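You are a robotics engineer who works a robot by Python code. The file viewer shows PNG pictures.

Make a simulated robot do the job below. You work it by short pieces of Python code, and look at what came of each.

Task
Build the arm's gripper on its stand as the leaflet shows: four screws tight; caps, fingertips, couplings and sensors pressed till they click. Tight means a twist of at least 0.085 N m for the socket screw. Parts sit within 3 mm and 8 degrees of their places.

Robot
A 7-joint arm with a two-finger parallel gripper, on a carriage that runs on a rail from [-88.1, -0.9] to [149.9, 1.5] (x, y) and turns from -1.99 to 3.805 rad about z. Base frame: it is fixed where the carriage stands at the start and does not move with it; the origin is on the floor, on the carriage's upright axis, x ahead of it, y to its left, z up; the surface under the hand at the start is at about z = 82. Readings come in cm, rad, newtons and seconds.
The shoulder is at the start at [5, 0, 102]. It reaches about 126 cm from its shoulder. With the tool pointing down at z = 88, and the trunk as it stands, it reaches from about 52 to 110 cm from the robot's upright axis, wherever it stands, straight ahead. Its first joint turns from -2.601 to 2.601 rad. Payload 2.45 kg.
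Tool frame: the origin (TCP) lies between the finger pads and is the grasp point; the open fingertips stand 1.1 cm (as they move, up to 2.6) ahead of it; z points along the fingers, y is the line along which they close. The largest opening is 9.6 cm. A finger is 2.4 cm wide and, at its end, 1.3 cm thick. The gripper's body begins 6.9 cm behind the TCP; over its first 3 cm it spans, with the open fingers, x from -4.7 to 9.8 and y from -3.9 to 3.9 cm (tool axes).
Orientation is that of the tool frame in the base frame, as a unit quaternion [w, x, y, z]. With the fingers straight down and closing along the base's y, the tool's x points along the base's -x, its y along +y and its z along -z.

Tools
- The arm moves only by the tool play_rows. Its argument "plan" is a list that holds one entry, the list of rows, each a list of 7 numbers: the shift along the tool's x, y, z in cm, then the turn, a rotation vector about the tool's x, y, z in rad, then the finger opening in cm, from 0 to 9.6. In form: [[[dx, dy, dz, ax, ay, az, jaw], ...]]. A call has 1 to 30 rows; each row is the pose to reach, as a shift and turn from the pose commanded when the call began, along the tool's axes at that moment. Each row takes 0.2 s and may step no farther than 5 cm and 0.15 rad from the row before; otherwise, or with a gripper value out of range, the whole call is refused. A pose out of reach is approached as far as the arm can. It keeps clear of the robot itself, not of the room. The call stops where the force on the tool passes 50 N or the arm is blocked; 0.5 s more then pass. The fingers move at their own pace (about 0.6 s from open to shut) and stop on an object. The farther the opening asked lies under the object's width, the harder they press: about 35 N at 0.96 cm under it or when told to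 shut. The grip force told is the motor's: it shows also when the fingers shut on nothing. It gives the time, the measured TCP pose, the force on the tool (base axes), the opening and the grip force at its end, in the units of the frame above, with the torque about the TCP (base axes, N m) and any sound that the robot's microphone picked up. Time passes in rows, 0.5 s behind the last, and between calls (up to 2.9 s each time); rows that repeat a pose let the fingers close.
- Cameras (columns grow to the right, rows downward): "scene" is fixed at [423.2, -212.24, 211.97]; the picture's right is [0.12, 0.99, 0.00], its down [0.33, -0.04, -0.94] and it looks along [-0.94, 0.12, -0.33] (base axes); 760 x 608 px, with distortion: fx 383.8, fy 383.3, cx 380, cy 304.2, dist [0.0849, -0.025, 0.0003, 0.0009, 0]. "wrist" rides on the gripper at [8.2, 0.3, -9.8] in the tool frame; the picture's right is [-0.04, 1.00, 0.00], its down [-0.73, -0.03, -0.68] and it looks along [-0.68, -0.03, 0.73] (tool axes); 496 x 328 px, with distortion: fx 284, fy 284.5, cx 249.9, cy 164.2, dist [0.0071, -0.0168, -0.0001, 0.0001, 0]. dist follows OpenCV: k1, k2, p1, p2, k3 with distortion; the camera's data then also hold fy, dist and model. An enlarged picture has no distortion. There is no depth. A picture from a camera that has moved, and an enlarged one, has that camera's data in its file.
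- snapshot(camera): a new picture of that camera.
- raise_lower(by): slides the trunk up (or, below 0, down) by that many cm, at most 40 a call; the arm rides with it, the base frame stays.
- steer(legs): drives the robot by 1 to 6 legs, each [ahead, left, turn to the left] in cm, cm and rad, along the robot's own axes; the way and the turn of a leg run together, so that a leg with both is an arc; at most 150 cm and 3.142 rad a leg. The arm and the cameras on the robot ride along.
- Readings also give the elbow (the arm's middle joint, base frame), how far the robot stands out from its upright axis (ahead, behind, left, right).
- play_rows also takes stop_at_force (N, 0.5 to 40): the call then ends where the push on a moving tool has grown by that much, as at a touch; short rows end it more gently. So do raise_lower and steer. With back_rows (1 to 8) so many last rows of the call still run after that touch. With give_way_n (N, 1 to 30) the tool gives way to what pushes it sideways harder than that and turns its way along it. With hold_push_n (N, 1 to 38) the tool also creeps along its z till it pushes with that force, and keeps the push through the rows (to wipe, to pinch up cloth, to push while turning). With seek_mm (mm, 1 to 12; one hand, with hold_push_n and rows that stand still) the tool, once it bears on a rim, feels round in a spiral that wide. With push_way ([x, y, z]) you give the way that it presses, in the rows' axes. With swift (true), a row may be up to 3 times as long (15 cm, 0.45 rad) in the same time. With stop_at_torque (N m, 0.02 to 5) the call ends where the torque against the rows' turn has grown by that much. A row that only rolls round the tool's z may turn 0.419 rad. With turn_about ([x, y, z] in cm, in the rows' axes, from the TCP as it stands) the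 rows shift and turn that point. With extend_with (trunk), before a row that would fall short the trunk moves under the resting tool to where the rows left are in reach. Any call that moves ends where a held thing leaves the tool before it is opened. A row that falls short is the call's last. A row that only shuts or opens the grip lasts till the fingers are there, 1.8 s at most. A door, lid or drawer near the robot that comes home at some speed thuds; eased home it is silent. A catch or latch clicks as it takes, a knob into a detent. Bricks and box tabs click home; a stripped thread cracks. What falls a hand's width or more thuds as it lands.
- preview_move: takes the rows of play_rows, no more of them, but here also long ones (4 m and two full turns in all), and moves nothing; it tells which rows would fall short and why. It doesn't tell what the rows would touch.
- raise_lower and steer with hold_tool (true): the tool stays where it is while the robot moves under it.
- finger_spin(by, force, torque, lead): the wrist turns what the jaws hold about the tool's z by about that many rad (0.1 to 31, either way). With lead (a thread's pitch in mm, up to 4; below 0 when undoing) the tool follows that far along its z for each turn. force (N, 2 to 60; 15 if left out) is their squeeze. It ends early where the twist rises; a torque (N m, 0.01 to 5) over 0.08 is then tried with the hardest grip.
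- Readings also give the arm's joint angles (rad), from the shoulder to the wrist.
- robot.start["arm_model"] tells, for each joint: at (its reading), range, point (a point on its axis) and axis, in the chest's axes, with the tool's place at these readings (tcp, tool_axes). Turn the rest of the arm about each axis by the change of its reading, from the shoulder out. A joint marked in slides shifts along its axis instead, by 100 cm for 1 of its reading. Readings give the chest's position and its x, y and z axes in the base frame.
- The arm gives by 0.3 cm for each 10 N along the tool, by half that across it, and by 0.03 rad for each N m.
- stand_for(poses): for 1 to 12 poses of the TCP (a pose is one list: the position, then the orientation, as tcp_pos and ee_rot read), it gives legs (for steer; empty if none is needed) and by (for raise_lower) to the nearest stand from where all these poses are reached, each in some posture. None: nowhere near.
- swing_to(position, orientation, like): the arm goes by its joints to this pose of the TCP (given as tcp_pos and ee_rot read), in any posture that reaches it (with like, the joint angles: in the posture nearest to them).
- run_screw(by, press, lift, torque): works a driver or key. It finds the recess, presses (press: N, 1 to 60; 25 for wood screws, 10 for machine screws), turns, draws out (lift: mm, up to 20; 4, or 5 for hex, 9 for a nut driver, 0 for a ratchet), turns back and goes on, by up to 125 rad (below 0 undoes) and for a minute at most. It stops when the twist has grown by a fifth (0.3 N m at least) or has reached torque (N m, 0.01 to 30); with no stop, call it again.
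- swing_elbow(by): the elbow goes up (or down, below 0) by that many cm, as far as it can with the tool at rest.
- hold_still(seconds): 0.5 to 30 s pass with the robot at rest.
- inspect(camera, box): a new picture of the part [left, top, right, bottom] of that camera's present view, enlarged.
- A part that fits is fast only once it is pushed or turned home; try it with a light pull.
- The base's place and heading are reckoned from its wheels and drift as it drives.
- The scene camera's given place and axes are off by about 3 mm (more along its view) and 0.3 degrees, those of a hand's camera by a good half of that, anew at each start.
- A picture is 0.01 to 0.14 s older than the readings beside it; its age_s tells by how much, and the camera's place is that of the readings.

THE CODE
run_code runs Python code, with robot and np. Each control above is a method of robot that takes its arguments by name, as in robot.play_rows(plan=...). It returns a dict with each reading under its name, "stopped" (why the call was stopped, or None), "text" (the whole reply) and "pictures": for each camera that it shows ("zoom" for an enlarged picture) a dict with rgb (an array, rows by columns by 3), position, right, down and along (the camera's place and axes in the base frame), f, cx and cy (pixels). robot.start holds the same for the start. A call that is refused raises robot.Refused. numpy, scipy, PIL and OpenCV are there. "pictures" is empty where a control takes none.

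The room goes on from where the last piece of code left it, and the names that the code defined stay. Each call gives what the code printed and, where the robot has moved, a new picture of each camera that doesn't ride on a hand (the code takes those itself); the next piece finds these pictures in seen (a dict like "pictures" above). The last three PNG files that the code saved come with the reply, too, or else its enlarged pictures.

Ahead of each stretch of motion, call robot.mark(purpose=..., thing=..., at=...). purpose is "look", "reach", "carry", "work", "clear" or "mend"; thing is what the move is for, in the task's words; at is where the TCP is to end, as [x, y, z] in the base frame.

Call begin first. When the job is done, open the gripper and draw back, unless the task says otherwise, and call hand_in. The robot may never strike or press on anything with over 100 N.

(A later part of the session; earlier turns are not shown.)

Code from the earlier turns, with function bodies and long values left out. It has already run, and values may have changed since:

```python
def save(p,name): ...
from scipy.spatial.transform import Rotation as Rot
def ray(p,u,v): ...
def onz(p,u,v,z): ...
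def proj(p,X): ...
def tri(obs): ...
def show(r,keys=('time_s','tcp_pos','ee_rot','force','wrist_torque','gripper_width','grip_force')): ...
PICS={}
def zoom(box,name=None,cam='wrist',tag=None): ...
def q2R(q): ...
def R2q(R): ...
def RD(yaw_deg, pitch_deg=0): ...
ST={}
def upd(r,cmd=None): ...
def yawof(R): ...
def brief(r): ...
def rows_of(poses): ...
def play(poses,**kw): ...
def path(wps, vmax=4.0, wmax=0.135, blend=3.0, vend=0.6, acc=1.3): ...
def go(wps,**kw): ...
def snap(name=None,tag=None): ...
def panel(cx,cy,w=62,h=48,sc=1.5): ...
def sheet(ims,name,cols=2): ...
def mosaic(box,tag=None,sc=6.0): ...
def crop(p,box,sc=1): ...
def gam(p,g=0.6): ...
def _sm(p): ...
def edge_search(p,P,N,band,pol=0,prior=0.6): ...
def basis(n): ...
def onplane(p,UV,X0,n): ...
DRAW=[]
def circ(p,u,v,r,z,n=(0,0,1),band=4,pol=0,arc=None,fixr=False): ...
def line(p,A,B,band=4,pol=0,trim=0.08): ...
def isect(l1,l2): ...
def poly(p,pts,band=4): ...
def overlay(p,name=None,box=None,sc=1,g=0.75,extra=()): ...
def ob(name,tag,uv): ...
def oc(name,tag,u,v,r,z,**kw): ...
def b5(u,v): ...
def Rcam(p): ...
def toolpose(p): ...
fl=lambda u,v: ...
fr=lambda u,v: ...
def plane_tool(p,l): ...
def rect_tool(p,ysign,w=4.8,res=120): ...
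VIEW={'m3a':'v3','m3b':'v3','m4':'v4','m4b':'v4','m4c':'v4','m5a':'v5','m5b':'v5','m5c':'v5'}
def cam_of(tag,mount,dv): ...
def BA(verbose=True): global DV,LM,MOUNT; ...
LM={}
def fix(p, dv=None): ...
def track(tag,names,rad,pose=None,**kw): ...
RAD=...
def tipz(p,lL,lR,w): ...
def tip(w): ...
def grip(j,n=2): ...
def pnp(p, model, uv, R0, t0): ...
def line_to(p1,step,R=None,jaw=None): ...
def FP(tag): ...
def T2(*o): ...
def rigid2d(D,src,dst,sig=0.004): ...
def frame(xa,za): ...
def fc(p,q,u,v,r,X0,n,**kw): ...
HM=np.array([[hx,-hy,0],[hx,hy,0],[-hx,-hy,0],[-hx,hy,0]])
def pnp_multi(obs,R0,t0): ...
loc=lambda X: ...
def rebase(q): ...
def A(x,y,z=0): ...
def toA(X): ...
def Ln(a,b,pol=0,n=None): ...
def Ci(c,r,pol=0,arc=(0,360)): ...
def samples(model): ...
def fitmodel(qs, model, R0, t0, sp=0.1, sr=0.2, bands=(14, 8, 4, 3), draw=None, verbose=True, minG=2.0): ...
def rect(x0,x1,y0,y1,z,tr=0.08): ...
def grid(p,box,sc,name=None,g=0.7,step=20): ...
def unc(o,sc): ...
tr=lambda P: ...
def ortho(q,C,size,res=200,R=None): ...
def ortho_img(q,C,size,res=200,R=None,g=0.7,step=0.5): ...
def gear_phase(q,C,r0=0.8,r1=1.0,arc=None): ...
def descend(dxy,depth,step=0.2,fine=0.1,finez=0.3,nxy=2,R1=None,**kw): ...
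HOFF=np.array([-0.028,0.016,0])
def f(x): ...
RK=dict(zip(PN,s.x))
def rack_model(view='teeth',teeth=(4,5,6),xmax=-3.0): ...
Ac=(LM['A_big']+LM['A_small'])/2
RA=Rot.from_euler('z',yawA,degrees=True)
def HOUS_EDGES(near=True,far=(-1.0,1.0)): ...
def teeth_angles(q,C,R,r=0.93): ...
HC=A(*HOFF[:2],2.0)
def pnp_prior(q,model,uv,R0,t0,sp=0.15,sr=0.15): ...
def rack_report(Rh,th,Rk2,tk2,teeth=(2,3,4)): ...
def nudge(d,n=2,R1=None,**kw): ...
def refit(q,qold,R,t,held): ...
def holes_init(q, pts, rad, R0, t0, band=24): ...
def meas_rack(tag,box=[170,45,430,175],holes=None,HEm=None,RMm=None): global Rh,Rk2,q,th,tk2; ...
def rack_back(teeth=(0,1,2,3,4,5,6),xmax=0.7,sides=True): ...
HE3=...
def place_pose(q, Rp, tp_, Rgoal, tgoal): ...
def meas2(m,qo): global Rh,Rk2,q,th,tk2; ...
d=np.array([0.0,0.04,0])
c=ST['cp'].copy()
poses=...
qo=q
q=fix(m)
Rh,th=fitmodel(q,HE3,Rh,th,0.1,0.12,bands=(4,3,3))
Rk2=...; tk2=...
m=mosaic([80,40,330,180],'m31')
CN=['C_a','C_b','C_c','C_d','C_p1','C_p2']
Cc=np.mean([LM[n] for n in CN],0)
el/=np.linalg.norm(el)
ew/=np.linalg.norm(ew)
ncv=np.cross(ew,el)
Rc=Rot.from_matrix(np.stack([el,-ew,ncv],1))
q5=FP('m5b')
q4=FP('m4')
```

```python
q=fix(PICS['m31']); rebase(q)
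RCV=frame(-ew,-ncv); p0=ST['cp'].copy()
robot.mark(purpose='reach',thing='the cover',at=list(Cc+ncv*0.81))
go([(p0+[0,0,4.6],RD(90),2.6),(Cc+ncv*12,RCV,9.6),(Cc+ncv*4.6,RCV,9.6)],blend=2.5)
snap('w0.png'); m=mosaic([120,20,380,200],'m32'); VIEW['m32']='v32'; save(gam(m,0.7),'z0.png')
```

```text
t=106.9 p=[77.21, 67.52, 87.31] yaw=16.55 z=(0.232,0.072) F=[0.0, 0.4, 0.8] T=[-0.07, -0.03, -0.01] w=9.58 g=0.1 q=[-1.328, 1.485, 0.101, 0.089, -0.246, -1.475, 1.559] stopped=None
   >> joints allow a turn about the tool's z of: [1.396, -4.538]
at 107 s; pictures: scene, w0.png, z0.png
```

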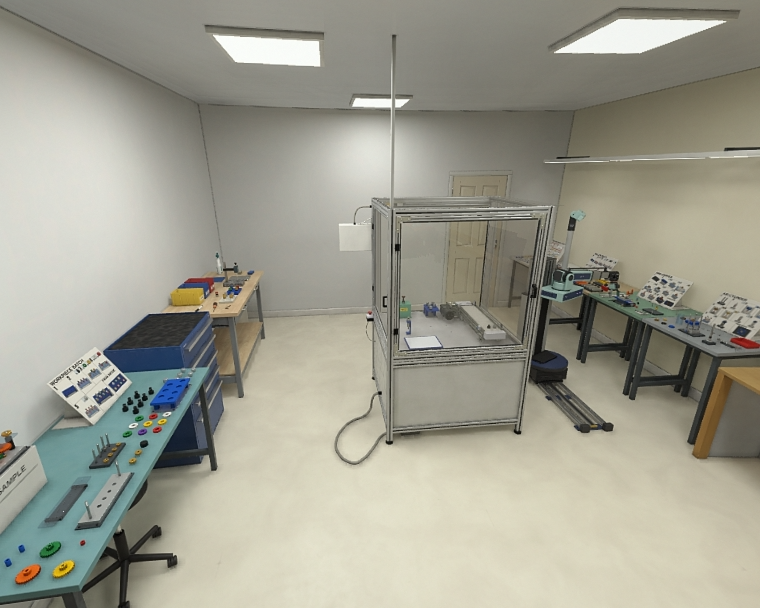

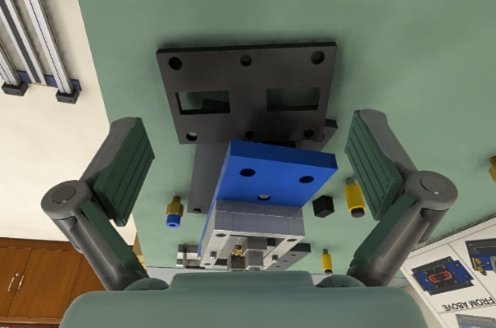

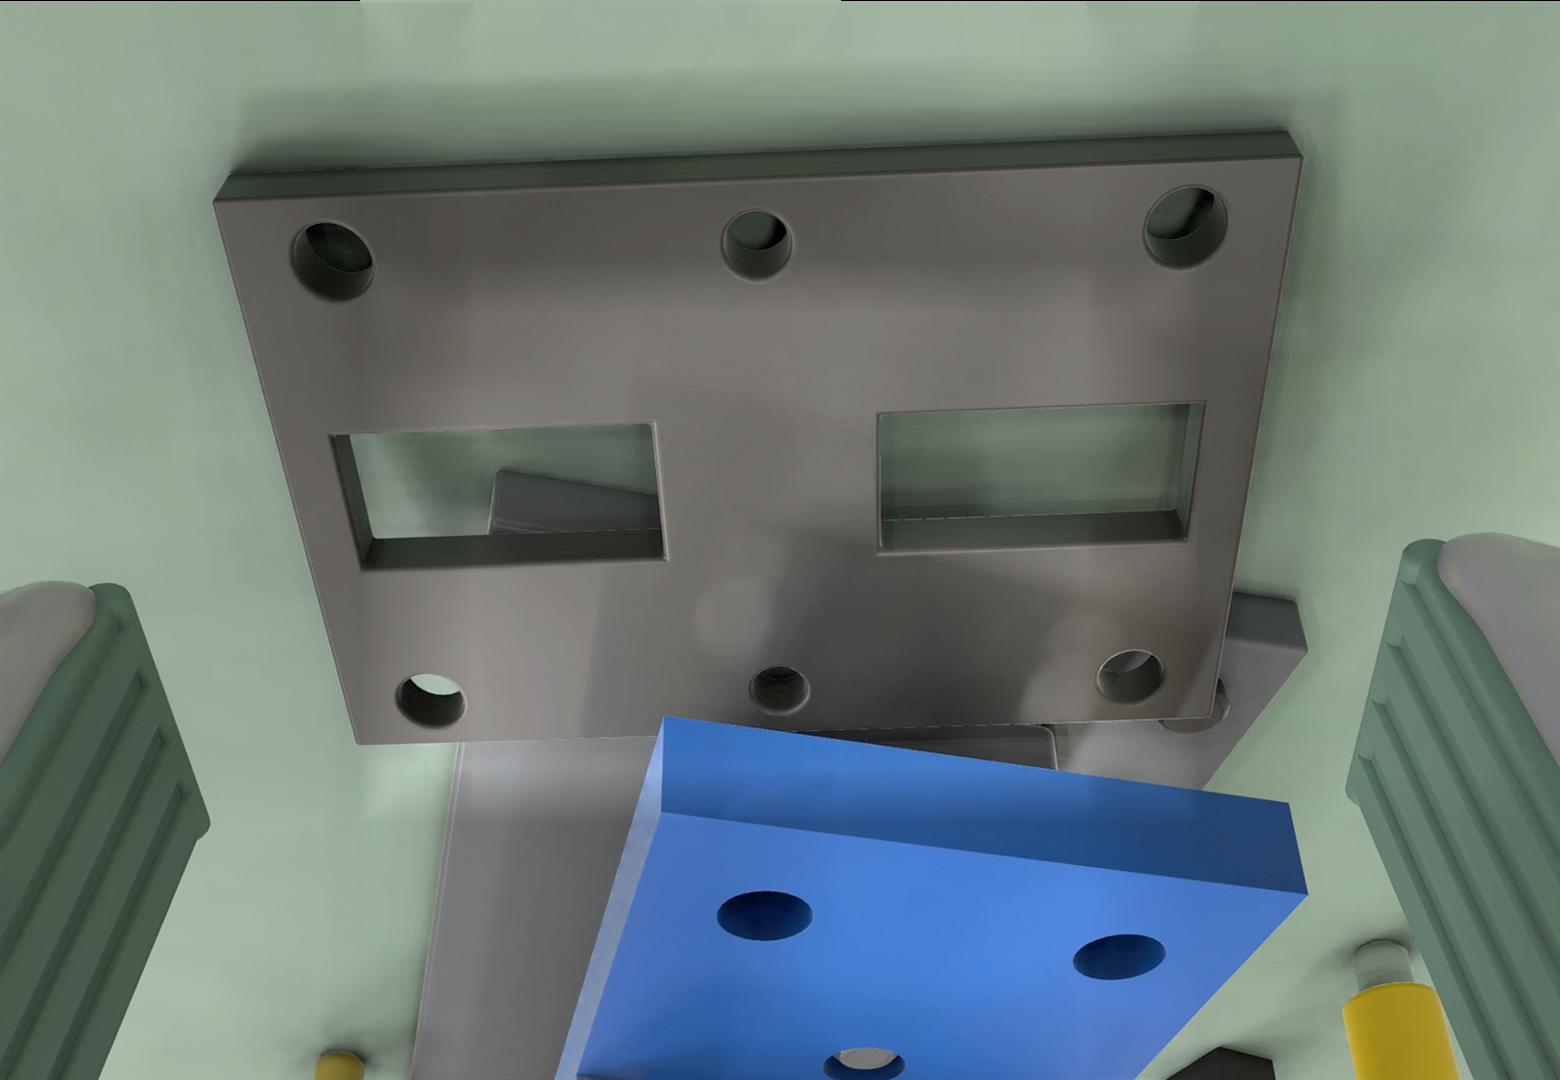

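```python
q=fix(PICS['m32']); DRAW.clear()
CH=[np.array([x,y,0.]) for x in(-3.6,3.6) for y in(-2.325,2.325)]+[np.array([0,y,0.]) for y in(-2.325,2.325)]; CR=[.338]*4+[.284]*2
COVER=[Ci(c,r) for c,r in zip(CH,CR)]+rect(-4.46,4.46,-2.885,2.885,0)
Rcv,tcv=holes_init(q,CH,CR,Rc,Cc,band=36); Rcv,tcv=fitmodel(q,COVER,Rcv,tcv,0.1,0.12,bands=(4,3,3))
print(tcv-Cc,'in tool',q['tR'].inv().apply(tcv-q['tp']),np.degrees((q['tR']*RCV.inv()).as_rotvec()))
for n,c in zip(['C_a','C_b','C_c','C_d','C_p1','C_p2'],CH):
    cc=circ(q,*proj(q,tcv+Rcv.apply(c))[0],RAD[n],(tcv+Rcv.apply(c))[2],n=ncv,band=3); ob(n,'m32',cc['uv'])
for n,(u,v) in dict(A_c1=(765,916),A_c2=(1119,957)).items(): cc=circ(q,u,v,.428,86.8,band=5); ob(n,'m32',cc['uv'])
rebase(q)
r=go([(tcv+ncv*0.81,RCV,9.6)],vmax=1.2,vend=0.3,stop_at_force=8)
m=mosaic([110,60,390,190],'m33'); qq=fix(m); DRAW.clear()
R2,t2=holes_init(qq,CH,CR,Rcv,tcv,band=36); R2,t2=fitmodel(qq,COVER,R2,t2,0.1,0.12,bands=(4,3,3)); print('in tool',qq['tR'].inv().apply(t2-qq['tp']))
overlay(qq,'z0.png',sc=0.85)
```

```text
shifts [(-11.0, 8.0, 3.3), (-13.0, 13.0, 2.9), (-17.0, 10.0, 2.4), (-19.0, 15.0, 2.4), (-15.0, 8.0, 2.8), (-15.0, 14.0, 2.6)]
fit t [78.306 67.565 83.157] d [-0.025 -0.005  0.033] rot [-0.162  0.251  0.001] sd [0.004 0.002 0.004] [0.06  0.063 0.047] med 0.63 inl 0.69
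[ 0.138 -0.105  0.036] in tool [ 0.13  -0.012  4.19 ] [0.082 0.151 0.008]
t=108.8 p=[78.0, 67.77, 84.01] yaw=16.55 z=(0.232,0.072) F=[-0.2, 1.3, 0.1] T=[0.0, 0.0, -0.01] w=9.58 g=0.1 q=[-1.318, 1.436, 0.103, 0.091, -0.248, -1.426, 1.559] stopped=None
   >> joints allow a turn about the tool's z of: [1.396, -4.538]
shifts [(31.0, -8.0, 3.5), (36.0, -16.0, 2.4), (35.0, -9.0, 2.5), (35.0, -18.0, 2.0), (32.0, -10.0, 2.9), (36.0, -17.0, 2.2)]
fit t [78.137 67.809 83.122] d [-0.007  0.005  0.013] rot [-0.088  0.202 -0.111] sd [0.004 0.002 0.003] [0.051 0.046 0.048] med 0.86 inl 0.62
in tool [0.068 0.007 0.954]
at 109 s; pictures: scene, z0.png
```

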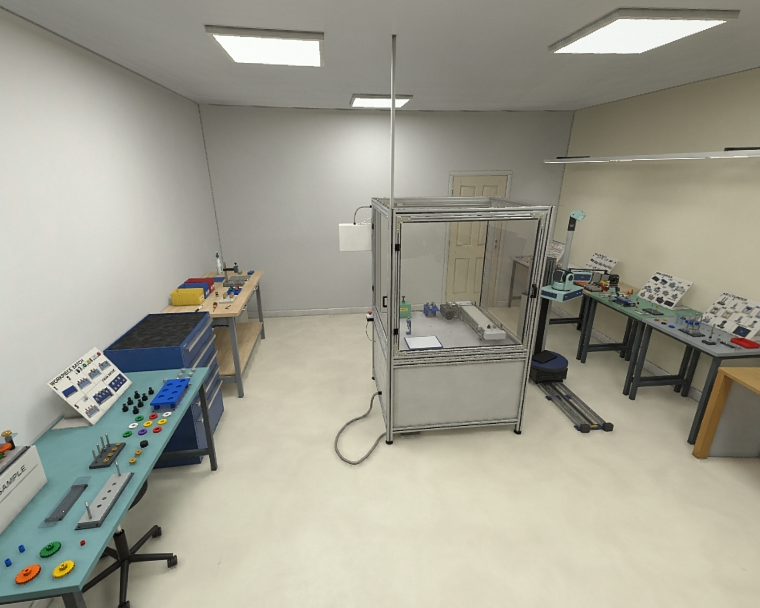

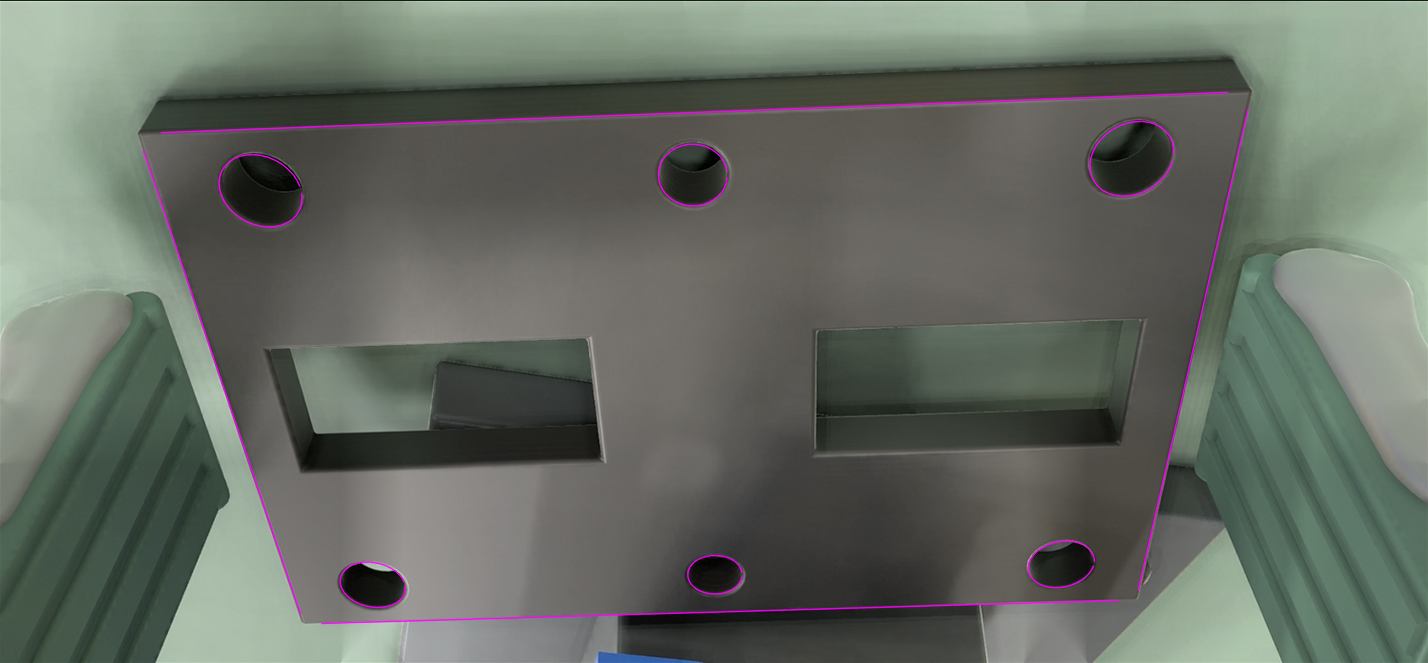

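```python
c=ST['cp']-ncv*0.17
play([(c,RCV,9.6),(c,RCV,9.6),(c,RCV,7.8)])
m=mosaic([110,60,390,200],'m34'); qq=fix(m); DRAW.clear()
R2,t2=fitmodel(qq,COVER,*refit(qq,fix(PICS['m33']),R2,t2-fix(PICS['m33'])['tR'].apply([0,0,0.15]),True),0.1,0.12,bands=(12,8,4,3,3)); print('in tool',qq['tR'].inv().apply(t2-qq['tp']))
overlay(qq,'z0.png',sc=0.85)
```

```text
t=109.8 p=[77.96, 67.65, 83.92] yaw=16.44 z=(0.238,0.073) F=[0.1, -0.5, 1.8] T=[0.09, 0.05, 0.02] w=8.98 g=35.8 q=[-1.319, 1.433, 0.103, 0.091, -0.255, -1.424, 1.562] stopped=None
   >> mean force: [-0.13, 0.21, 0.23] | joints allow a turn about the tool's z of: [1.396, -4.538]
fit t [78.225 67.608 83.106] d [ 0.082  0.001 -0.002] rot [-0.362  0.57  -0.066] sd [0.004 0.002 0.004] [0.056 0.05  0.05 ] med 1.02 inl 0.58
in tool [-0.008 -0.015  0.825]
at 110 s; pictures: scene, z0.png
```

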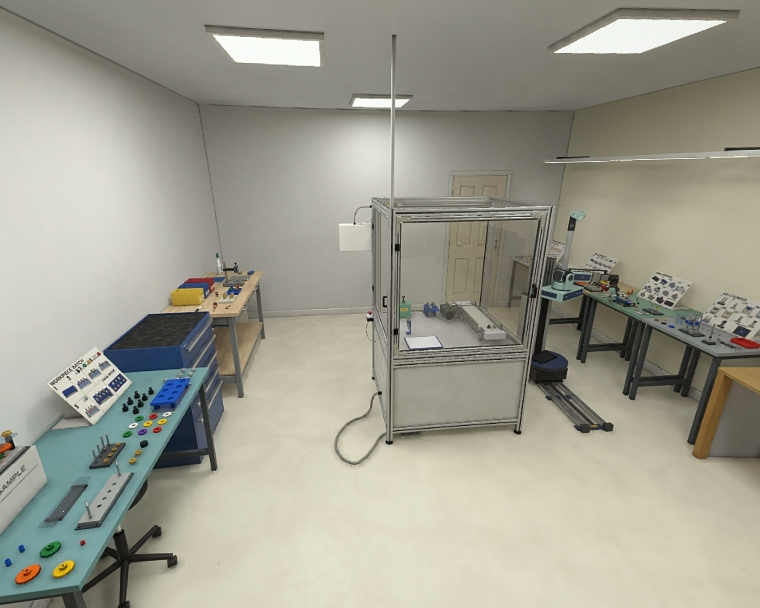

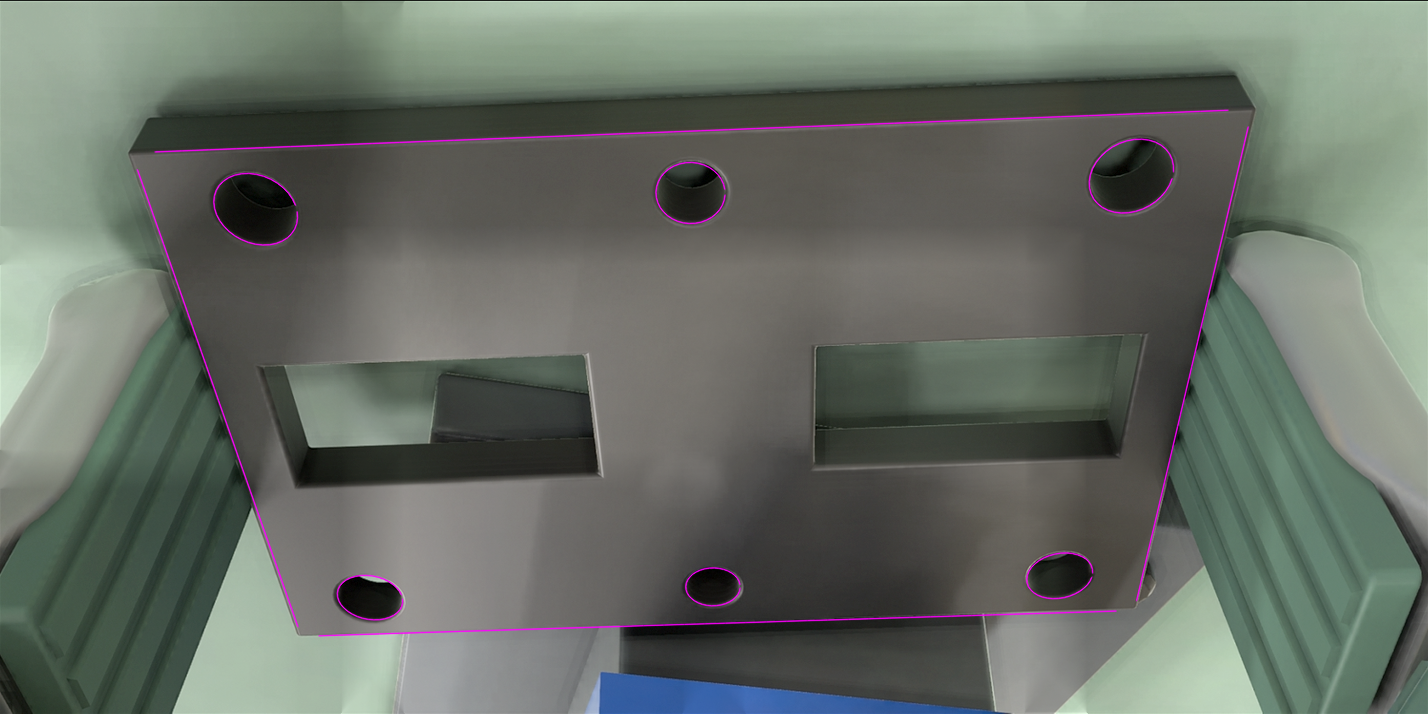

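```python
robot.mark(purpose='carry',thing='the cover onto the housing',at=[87.62,69.78,90.15])
p0=ST['cp'].copy()
ps=path([(p0+[-0.5,-0.1,0.9],RCV,7.8),(p0+[-5.0,-0.6,1.3],RCV,7.8),([72.4,67,95.0],RD(35),7.8),([86.0,69.6,95.4],RD(90.4),7.8),([87.62,69.78,93.4],RD(90.4),7.8)],blend=1.2,acc=0.7,vmax=3.6)
print(len(ps)); print(np.array([p[0] for p in ps[:9]]))
r=play(ps[:30])
if ps[30:]: r=play(ps[30:])
snap('w0.png'); m=mosaic([70,10,430,180],'m35'); save(gam(crop(m,[0,0,2160,1020],0.7),0.7),'z0.png')
```

```text
17
[[77.478 67.403 84.638]
 [75.707 67.204 84.85 ]
 [73.365 66.949 85.396]
 [72.914 66.946 88.257]
 [72.668 66.972 91.485]
 [72.525 67.014 94.583]
 [74.144 67.333 95.051]
 [76.005 67.689 95.106]
 [77.866 68.045 95.161]]
t=113.7 p=[87.4, 69.71, 93.4] yaw=90.81 z=(0.001,0.004) F=[-0.7, -0.5, -1.1] T=[-0.01, 0.01, 0.0] w=8.98 g=35.3 q=[-1.091, 1.59, 0.108, 0.098, -0.003, -1.587, 0.002] stopped=None
   >> joints allow a turn about the tool's z of: [2.967, -2.967]
at 114 s; pictures: scene, w0.png, z0.png
```

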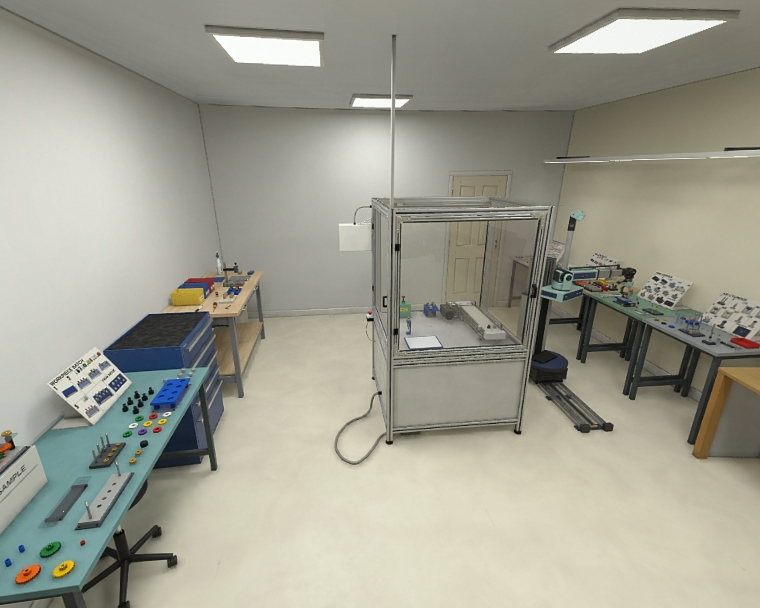

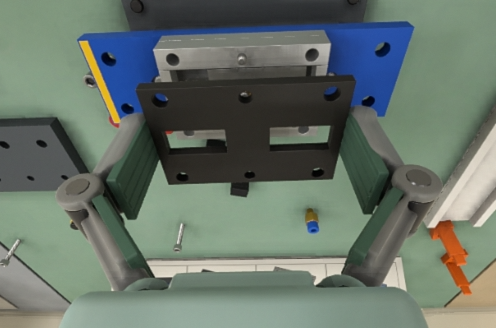

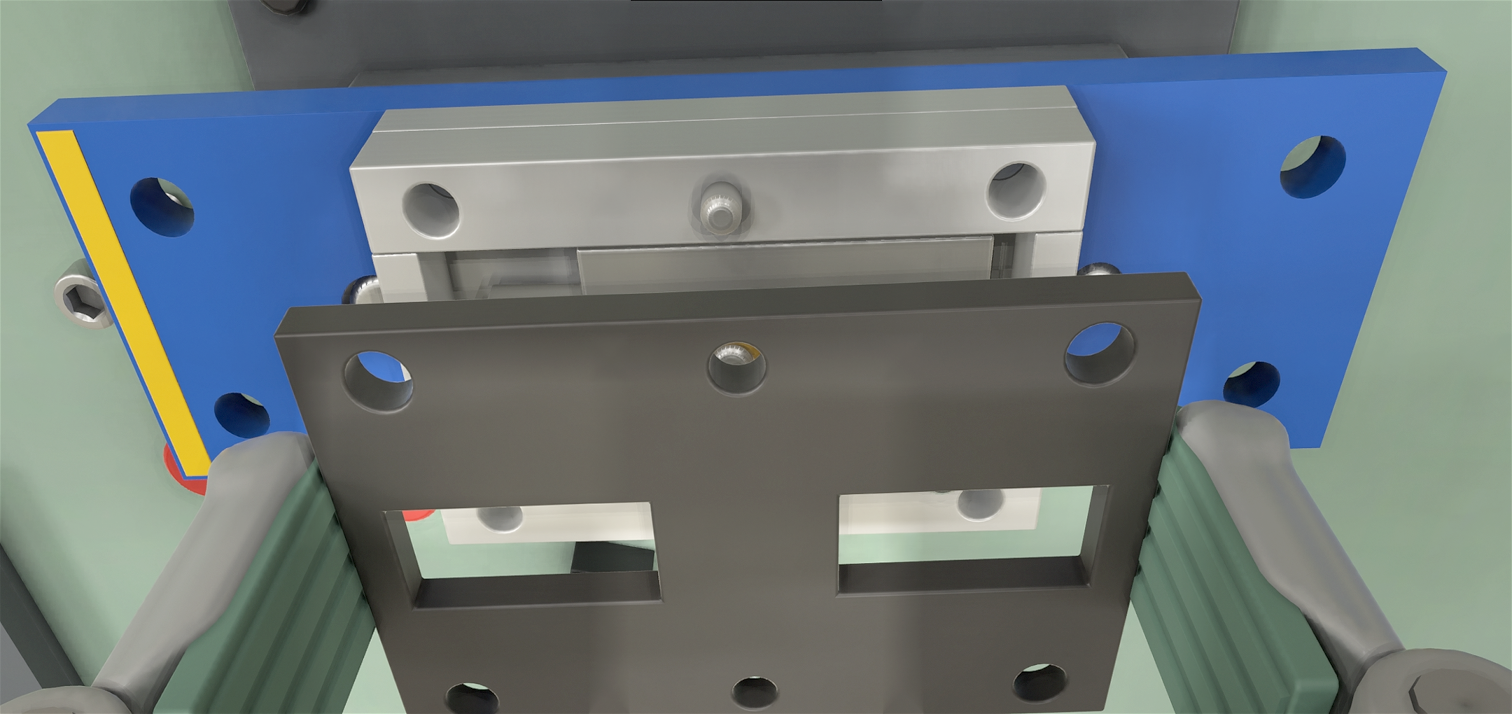

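```python
PH=[np.array([x,y,0.]) for x in(-7.985,7.985) for y in(-1.697,1.697)]
def loc_plate(q,holes=PH,extra=[],band=40):
    R,t=holes_init(q,holes,[.424]*len(holes),RA,Ac+[0.08,0,0],band=band)
    R,t=fitmodel(q,[Ci(h,.424) for h in holes]+extra,R,t,0.1,0.12,bands=(4,3,3)); print('plate shift',t-Ac); return R,t
def by_holes(q,pts,rads,R0,t0,band=5,sp=0.2,sr=1.0):
    uv=[]
    for X,r in zip(pts,rads):
        W=t0+R0.apply(X); c=circ(q,*proj(q,W)[0],r,W[2],n=R0.apply([0,0,1]),band=band); uv.append(c['uv'])
    R,t=pnp_prior(q,np.array(pts),np.array(uv),R0,t0,sp,sr); print('hole res',np.abs(proj(q,t+R.apply(np.array(pts)))-uv).max()); return R,t
qo=qq; q=fix(PICS['m35']); DRAW.clear()
Ra,ta=loc_plate(q,extra=[Ln([-9.2,-2.893,0],[-4.6,-2.893,0]),Ln([9.2,-2.893,0],[4.6,-2.893,0])])
for h in(HM[0],HM[2]):
    c=circ(q,*proj(q,ta+Ra.apply(h+HOFF+[0,0,2]))[0],.337,ta[2]+2,band=5); print('housing hole off',Ra.inv().apply(c['C']-ta)-h)
R2,t2=by_holes(q,CH,CR,*refit(q,qo,R2,t2,True))
RZ90=Rot.from_euler('z',180,degrees=True)
print('cover in plate',Ra.inv().apply(t2-ta),np.degrees((Ra.inv()*R2*RZ90).as_rotvec()),'in tool',q['tR'].inv().apply(t2-q['tp']))
overlay(q,'z0.png',sc=0.7)
```

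```text
shifts [(-2.0, 5.0, 2.8), (-1.0, 4.0, 3.0), (-3.0, 8.0, 2.8), (-2.0, 7.0, 3.3)]
fit t [87.754 69.803 86.872] d [0.    0.004 0.   ] rot [ 0.026 -0.012 -0.022] sd [0.005 0.002 0.005] [0.078 0.074 0.03 ] med 0.25 inl 0.92
plate shift [0.103 0.044 0.054]
housing hole off [ 0.028 -0.025  1.996]
housing hole off [ 0.03  -0.022  2.004]
hole res 1.0548226246784225
cover in plate [-0.222  0.07   5.817] [-0.691 -0.651  0.082] in tool [ 0.007 -0.012  0.827]
at 114 s; pictures: z0.png
```

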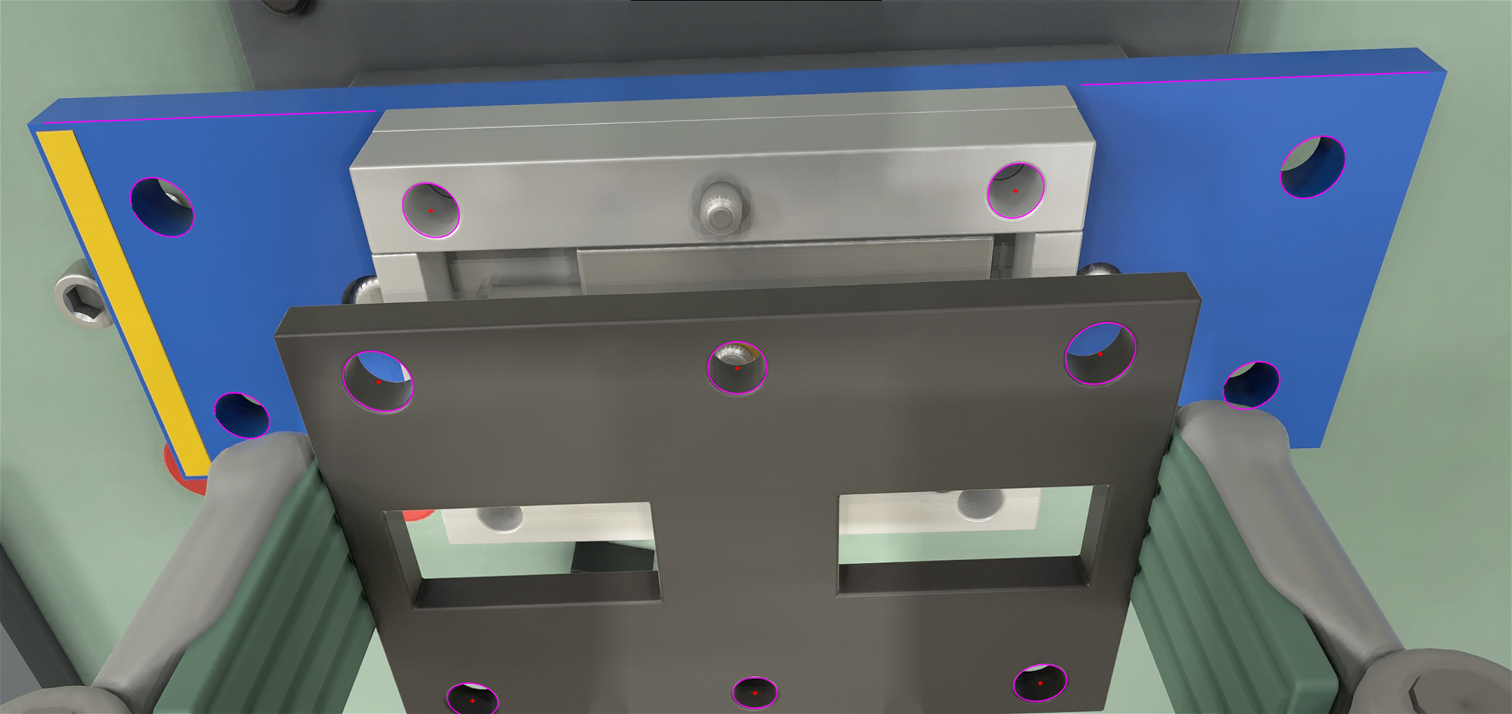

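```python
HOFF=np.array([0.029,-0.024,0])
rebase(q)
Rg=Ra*Rot.from_euler('xyz',[-0.2,-0.2,0],degrees=True)*RZ90
pT,RT=place_pose(q,R2,t2,Rg,ta+Ra.apply(HOFF+[0,0,3.48])); d=pT-q['tp']; print(d)
r=descend(d[:2],-d[2],step=0.4,fine=0.2,finez=0.4,nxy=2,R1=RT,stop_at_force=6)
def meas_cover(tag):
    global q,Ra,ta,R2,t2
    qo=q; m=mosaic([45,30,445,200],tag); q=fix(m); DRAW.clear()
    Ra,ta=loc_plate(q,holes=[PH[0],PH[2]],extra=[Ln([-9.2,-2.893,0],[-4.6,-2.893,0]),Ln([9.2,-2.893,0],[4.6,-2.893,0]),Ln([8.83,-2.7,0],[8.83,2.7,0]),Ln([9.333,-2.7,0],[9.333,2.7,0])])
    R2,t2=by_holes(q,CH,CR,*refit(q,qo,R2,t2,True))
    print('cover in plate',Ra.inv().apply(t2-ta),np.degrees((Ra.inv()*R2*RZ90).as_rotvec()),'in tool',q['tR'].inv().apply(t2-q['tp']))
    overlay(q,'z0.png',sc=0.63)
meas_cover('m36')
```

```text
[ 0.261 -0.098 -2.337]
t=115.7 p=[87.64, 69.83, 91.03] yaw=90.81 z=(-0.004,0.004) F=[-0.1, -1.2, -0.6] T=[0.0, 0.0, 0.01] w=8.98 g=34.5 q=[-1.086, 1.555, 0.106, 0.098, 0.005, -1.552, -0.003] stopped=None
   >> joints allow a turn about the tool's z of: [2.967, -2.967]
shifts [(16.0, -7.0, 2.9), (-4.0, -6.0, 3.0)]
fit t [87.665 69.656 86.91 ] d [-0.011  0.01  -0.024] rot [-0.024  0.085  0.039] sd [0.008 0.002 0.005] [0.087 0.089 0.038] med 0.36 inl 0.85
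plate shift [ 0.014 -0.104  0.091]
hole res 0.5784045277399628
cover in plate [ 0.002 -0.029  3.482] [-0.58  -0.404  0.039] in tool [ 0.002 -0.011  0.826]
at 116 s; pictures: scene, z0.png
```

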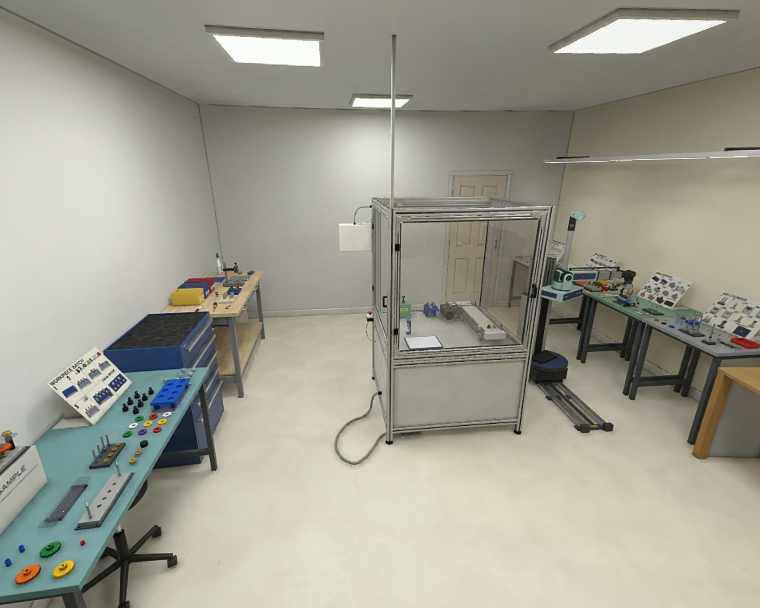

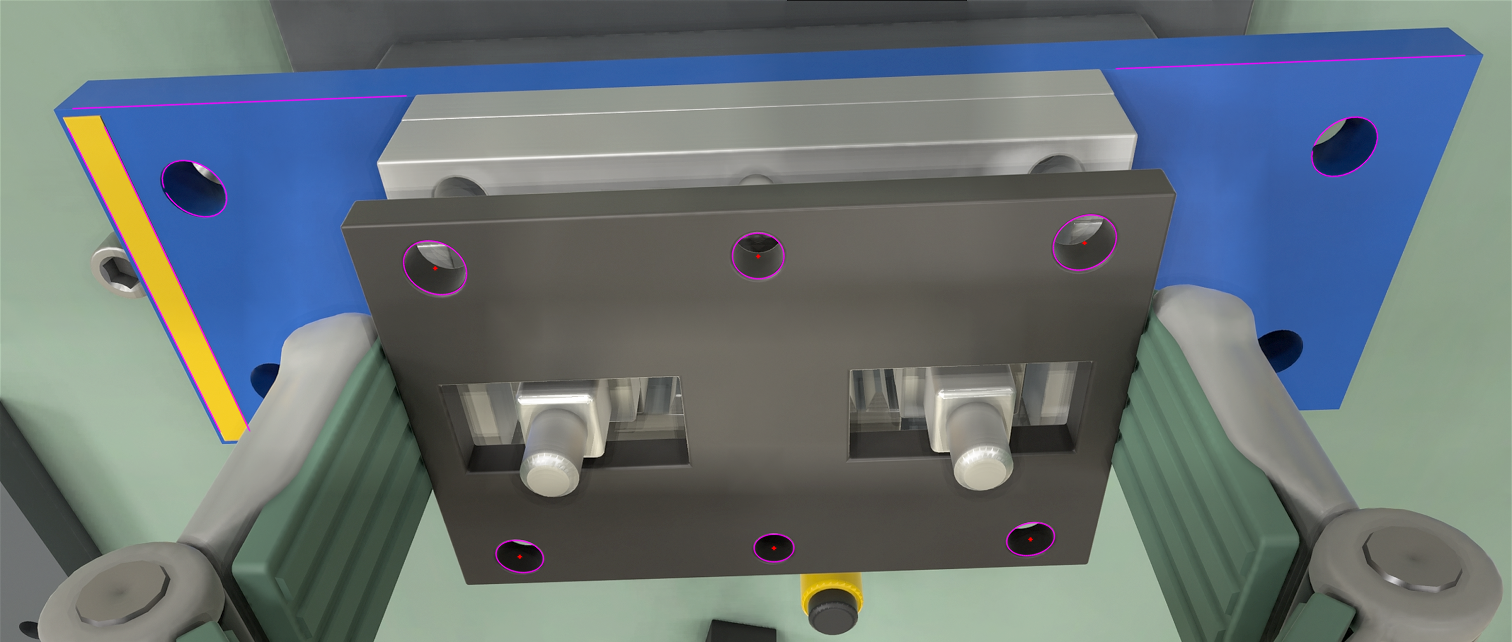

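```python
for u,v in[(549,474),(983,470)]:
    c=circ(q,u/0.63,v/0.63,.25,ta[2]+4.6,band=4); print(Ra.inv().apply(c['C']-ta)-HOFF,c['r'],c['res'])
r=descend([0.02,-0.02],1.2,step=0.13,fine=0.1,finez=0.3,nxy=1,stop_at_force=7)
meas_cover('m37')
```

```text
[ 2.532 -0.177  4.604] 0.27758821369002273 0.9544592894408179
[-2.597  0.039  4.596] 0.2512963375827349 0.3436916820285721
t=117.3 p=[87.72, 69.78, 90.92] yaw=90.97 z=(-0.011,0.008) F=[-0.4, -0.2, 0.5] T=[0.01, -0.05, -0.03] w=8.98 g=34.8 q=[-1.084, 1.552, 0.106, 0.098, 0.01, -1.546, -0.005] stopped=stopped in row 6: the force on the tool changed by as much as was asked; the commanded pose now lies on the row's line, as far along as the tool got
   >> joints allow a turn about the tool's z of: [2.967, -2.967] | stopped in row 6: the force on the tool changed by as much as was asked; the commanded pose now lies on the row's line, as far along as the tool got
shifts [(-7.0, 7.0, 3.1), (-5.0, 9.0, 3.2)]
fit t [87.778 69.825 86.824] d [-0.006  0.011 -0.028] rot [-0.02   0.089  0.03 ] sd [0.008 0.002 0.005] [0.087 0.088 0.038] med 0.32 inl 0.87
plate shift [0.127 0.066 0.005]
hole res 0.5601877873145327
cover in plate [-0.02  -0.005  3.267] [-0.454 -0.111  0.068] in tool [ 0.002 -0.011  0.825]
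at 117 s; pictures: scene, z0.png
```

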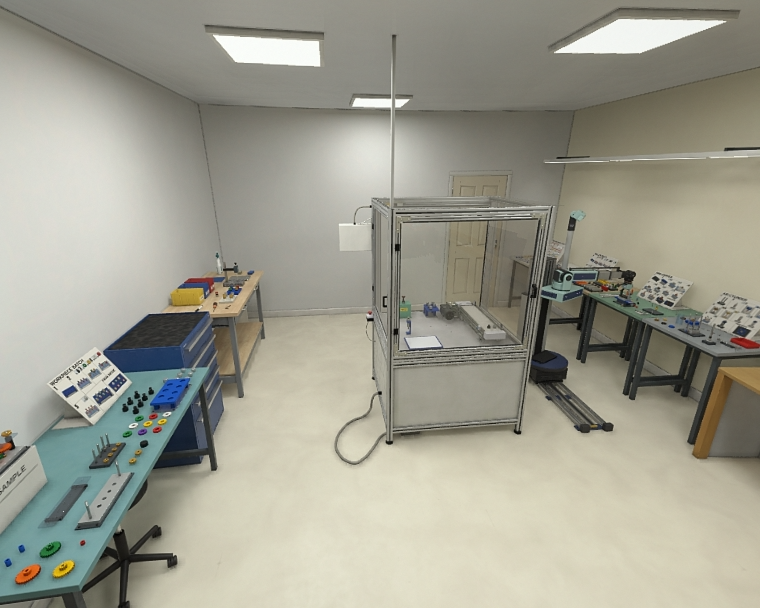

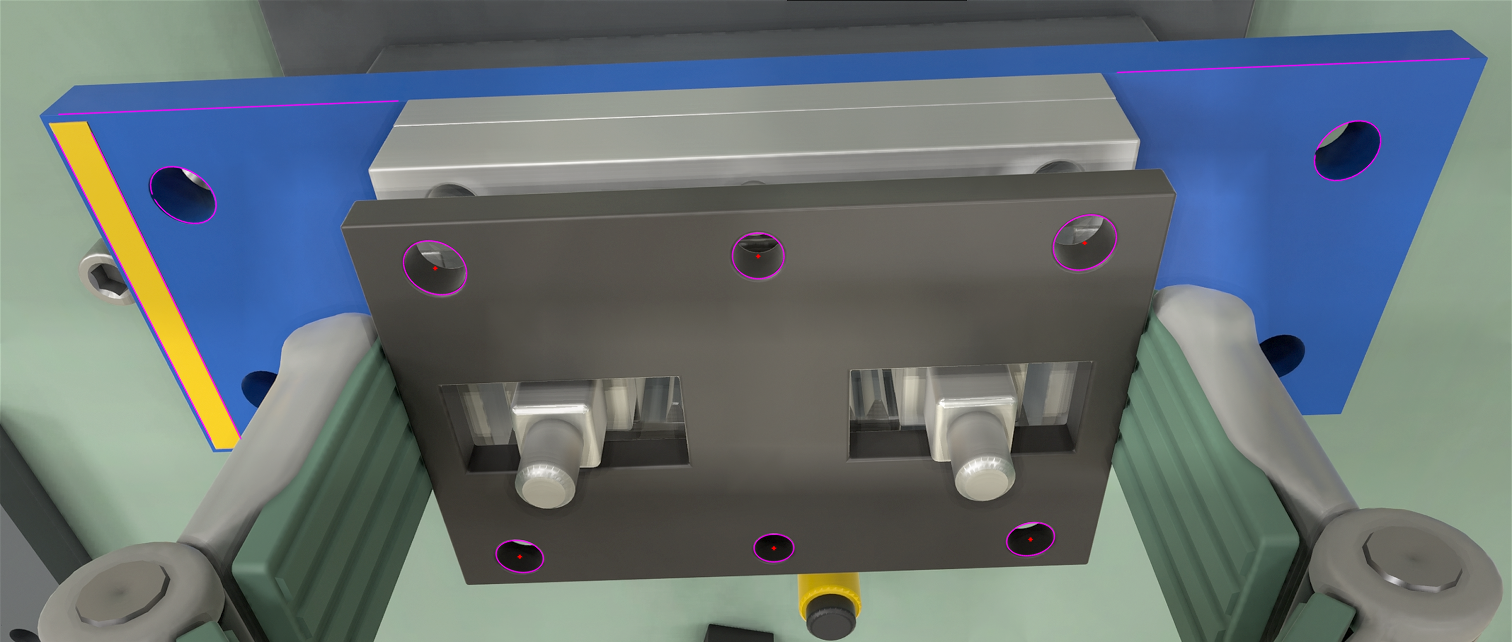

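```python
DRAW.clear()
def neck_model(sides=(1,-1)):
    s,h3=RK['s'],RK['h3']
    return [Ln([-.33,-s,h3],[.33,-s,h3])]+[Ci([0,0,RK['h4']],.245)]
for u,v in[(546,489),(984,481)]:
    c=circ(q,u/0.63,v/0.63-6,.355,ta[2]+4.47,band=4,arc=(0,180),fixr=False); print('post outline',Ra.inv().apply(c['C']-ta)-HOFF,c['r'],c['res'])
for a,b in[((520,410),(588,408)),((942,403),(1010,401))]:
    l=line(q,np.array(a)/0.63,np.array(b)/0.63,band=4); print('neck top front',(Ra.inv().apply(onplane(q,l,ta+[0,0,2-1.19+RK['h3']],np.array([0,0,1.]))-ta)-HOFF).tolist())
overlay(q,'z0.png',[660,540,1780,840],1.35)
```

```text
post outline [ 2.565 -0.043  4.473] 0.35132285320333134 0.07644007787450095
post outline [-2.608  0.066  4.467] 0.3520780072625911 0.0730992218110475
neck top front [[2.8981152589293293, -0.5501884130562696, 3.622865768536017], [2.078253631315859, -0.5465505456862968, 3.622002959209875]]
neck top front [[-2.173845474460402, -0.4188321153660509, 3.6175660590634795], [-2.9841113574206757, -0.4508020300686939, 3.616700951501004]]
at 117 s; pictures: z0.png
```

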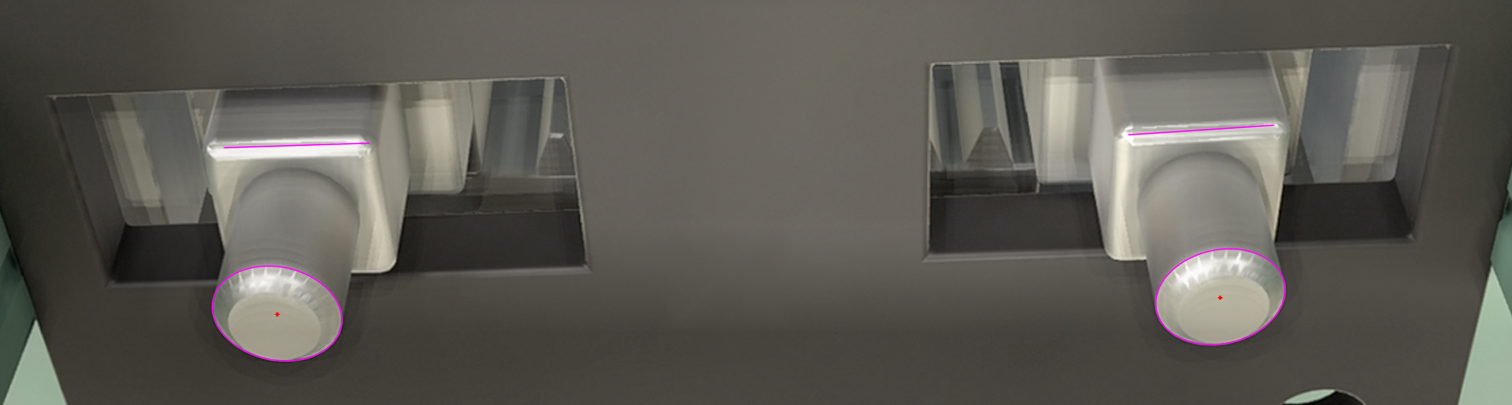

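```python
c=ST['cp'].copy(); R0=ST['cR']
seq=[(0.02,-1.4),(-0.04,-1.4),(-0.11,-1.4),(-0.18,-1.4),(-0.25,-1.1),(-0.31,-0.5),(-0.38,0),(-0.48,0),(-0.6,0),(-0.72,0),(-0.83,0),(-0.92,0),(-1.0,0)]
r=play([(c+[0.06,-0.02,z],Rot.from_euler('z',a,degrees=True)*R0,7.8) for z,a in seq],stop_at_force=8)
meas_cover('m38')
```

```text
t=120.7 p=[87.79, 69.76, 90.19] yaw=90.64 z=(-0.011,0.014) F=[0.6, -0.3, 0.3] T=[0.0, 0.08, -0.01] w=8.98 g=34.8 q=[-1.082, 1.543, 0.106, 0.096, 0.01, -1.527, -0.005] stopped=stopped in row 13: the force on the tool changed by as much as was asked; the commanded pose now lies on the row's line, as far along as the tool got
   >> joints allow a turn about the tool's z of: [2.967, -2.967] | stopped in row 13: the force on the tool changed by as much as was asked; the commanded pose now lies on the row's line, as far along as the tool got
shifts [(3.0, -5.0, 3.3), (-1.0, -7.0, 3.2)]
fit t [87.715 69.716 86.792] d [-0.006  0.006 -0.018] rot [-0.037  0.082  0.03 ] sd [0.008 0.002 0.005] [0.084 0.084 0.039] med 0.30 inl 0.85
plate shift [ 0.064 -0.044 -0.026]
hole res 0.7306816632407163
cover in plate [ 0.045 -0.044  2.636] [-0.044 -0.06  -0.047] in tool [ 0.003 -0.01   0.825]
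at 121 s; pictures: scene, z0.png
```

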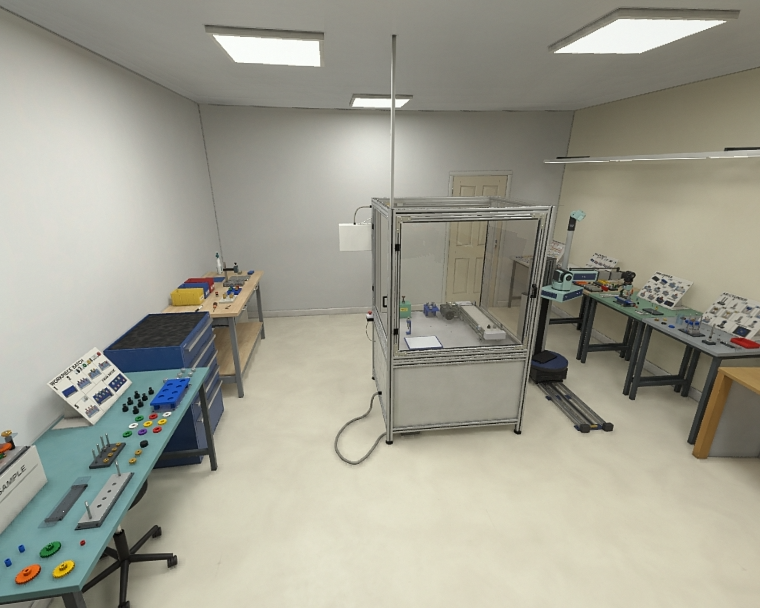

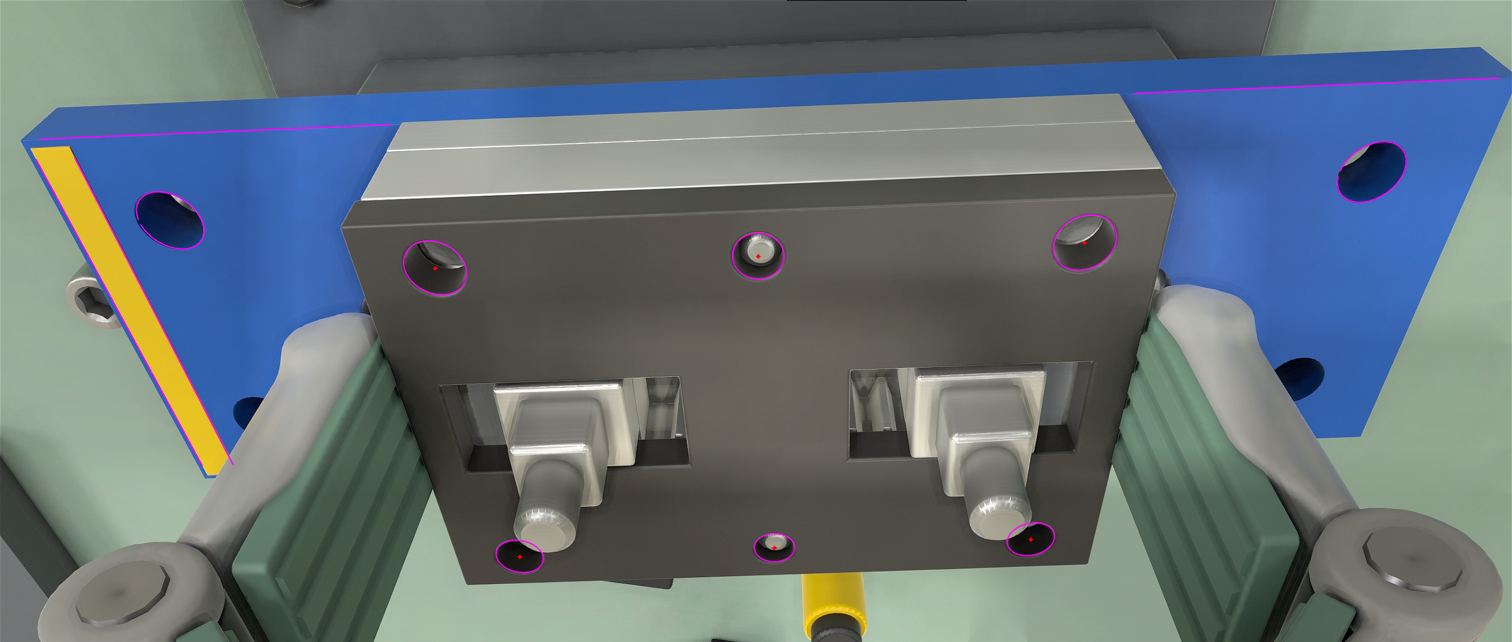

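```python
robot.mark(purpose='clear',thing='the cover',at=[87.7,69.8,95])
grip(9.6,1)
qo=q; m=mosaic([45,30,445,200],'m39'); q=fix(m); DRAW.clear()
Ra,ta=loc_plate(q,holes=[PH[0],PH[2]],extra=[Ln([-9.2,-2.893,0],[-4.6,-2.893,0]),Ln([9.2,-2.893,0],[4.6,-2.893,0]),Ln([8.83,-2.7,0],[8.83,2.7,0]),Ln([9.333,-2.7,0],[9.333,2.7,0])])
R2,t2=holes_init(q,CH,CR,Ra*RZ90,ta+Ra.apply([0.04,-0.04,2.5]),band=12); R2,t2=by_holes(q,CH,CR,R2,t2)
print('cover in plate',Ra.inv().apply(t2-ta),np.degrees((Ra.inv()*R2*RZ90).as_rotvec()))
print('plate end',Ra.inv().apply(onz(q,22/0.63,141/0.63,ta[2])-ta))
overlay(q,'z0.png',sc=0.63)
print('sc1',T2(('m4',87,620),('m35',78/.7,298/.7),('m17a',513,659)),'sc2',T2(('m4',424,1299),('m3a',781,308),('m17c',535/2,545/2)))
print('sc3',onz(FP('m4c'),109,579,85.53),'sc4',onz(FP('m3a'),75,427,85.53))
```

```text
t=121.4 p=[87.79, 69.75, 90.19] yaw=90.57 z=(-0.003,0.014) F=[-0.5, 0.3, -1.4] T=[0.01, 0.0, 0.0] w=9.6 g=0.0 q=[-1.084, 1.543, 0.106, 0.096, 0.003, -1.529, -0.002] stopped=None
   >> mean force: [0.35, -0.03, 0.12] | joints allow a turn about the tool's z of: [2.967, -2.967]
shifts [(-9.0, 0.0, 3.3), (-8.0, 1.0, 3.3)]
fit t [87.795 69.772 86.792] d [-0.007  0.009 -0.023] rot [-0.017  0.074  0.046] sd [0.008 0.002 0.005] [0.086 0.085 0.039] med 0.29 inl 0.86
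plate shift [ 0.144  0.012 -0.026]
shifts [(-3.0, 6.0, 2.1), (-4.0, 3.0, 1.9), (-3.0, 7.0, 2.1), (1.0, 4.0, 1.9), (-3.0, 6.0, 2.7), (-2.0, 5.0, 2.2)]
hole res 0.6172305101071061
cover in plate [ 0.054 -0.045  2.575] [ 0.206 -0.09  -0.136]
plate end [ 9.441 -2.859  0.009]
sc1 (array([98.159, 70.106, 85.629]), [0.078, 0.119, 0.042]) sc2 (array([96.656, 91.822, 85.565]), [0.034, 0.027, 0.038])
sc3 [117.156  74.148  85.53 ] sc4 [120.16   95.132  85.53 ]
at 121 s; pictures: scene, z0.png
```

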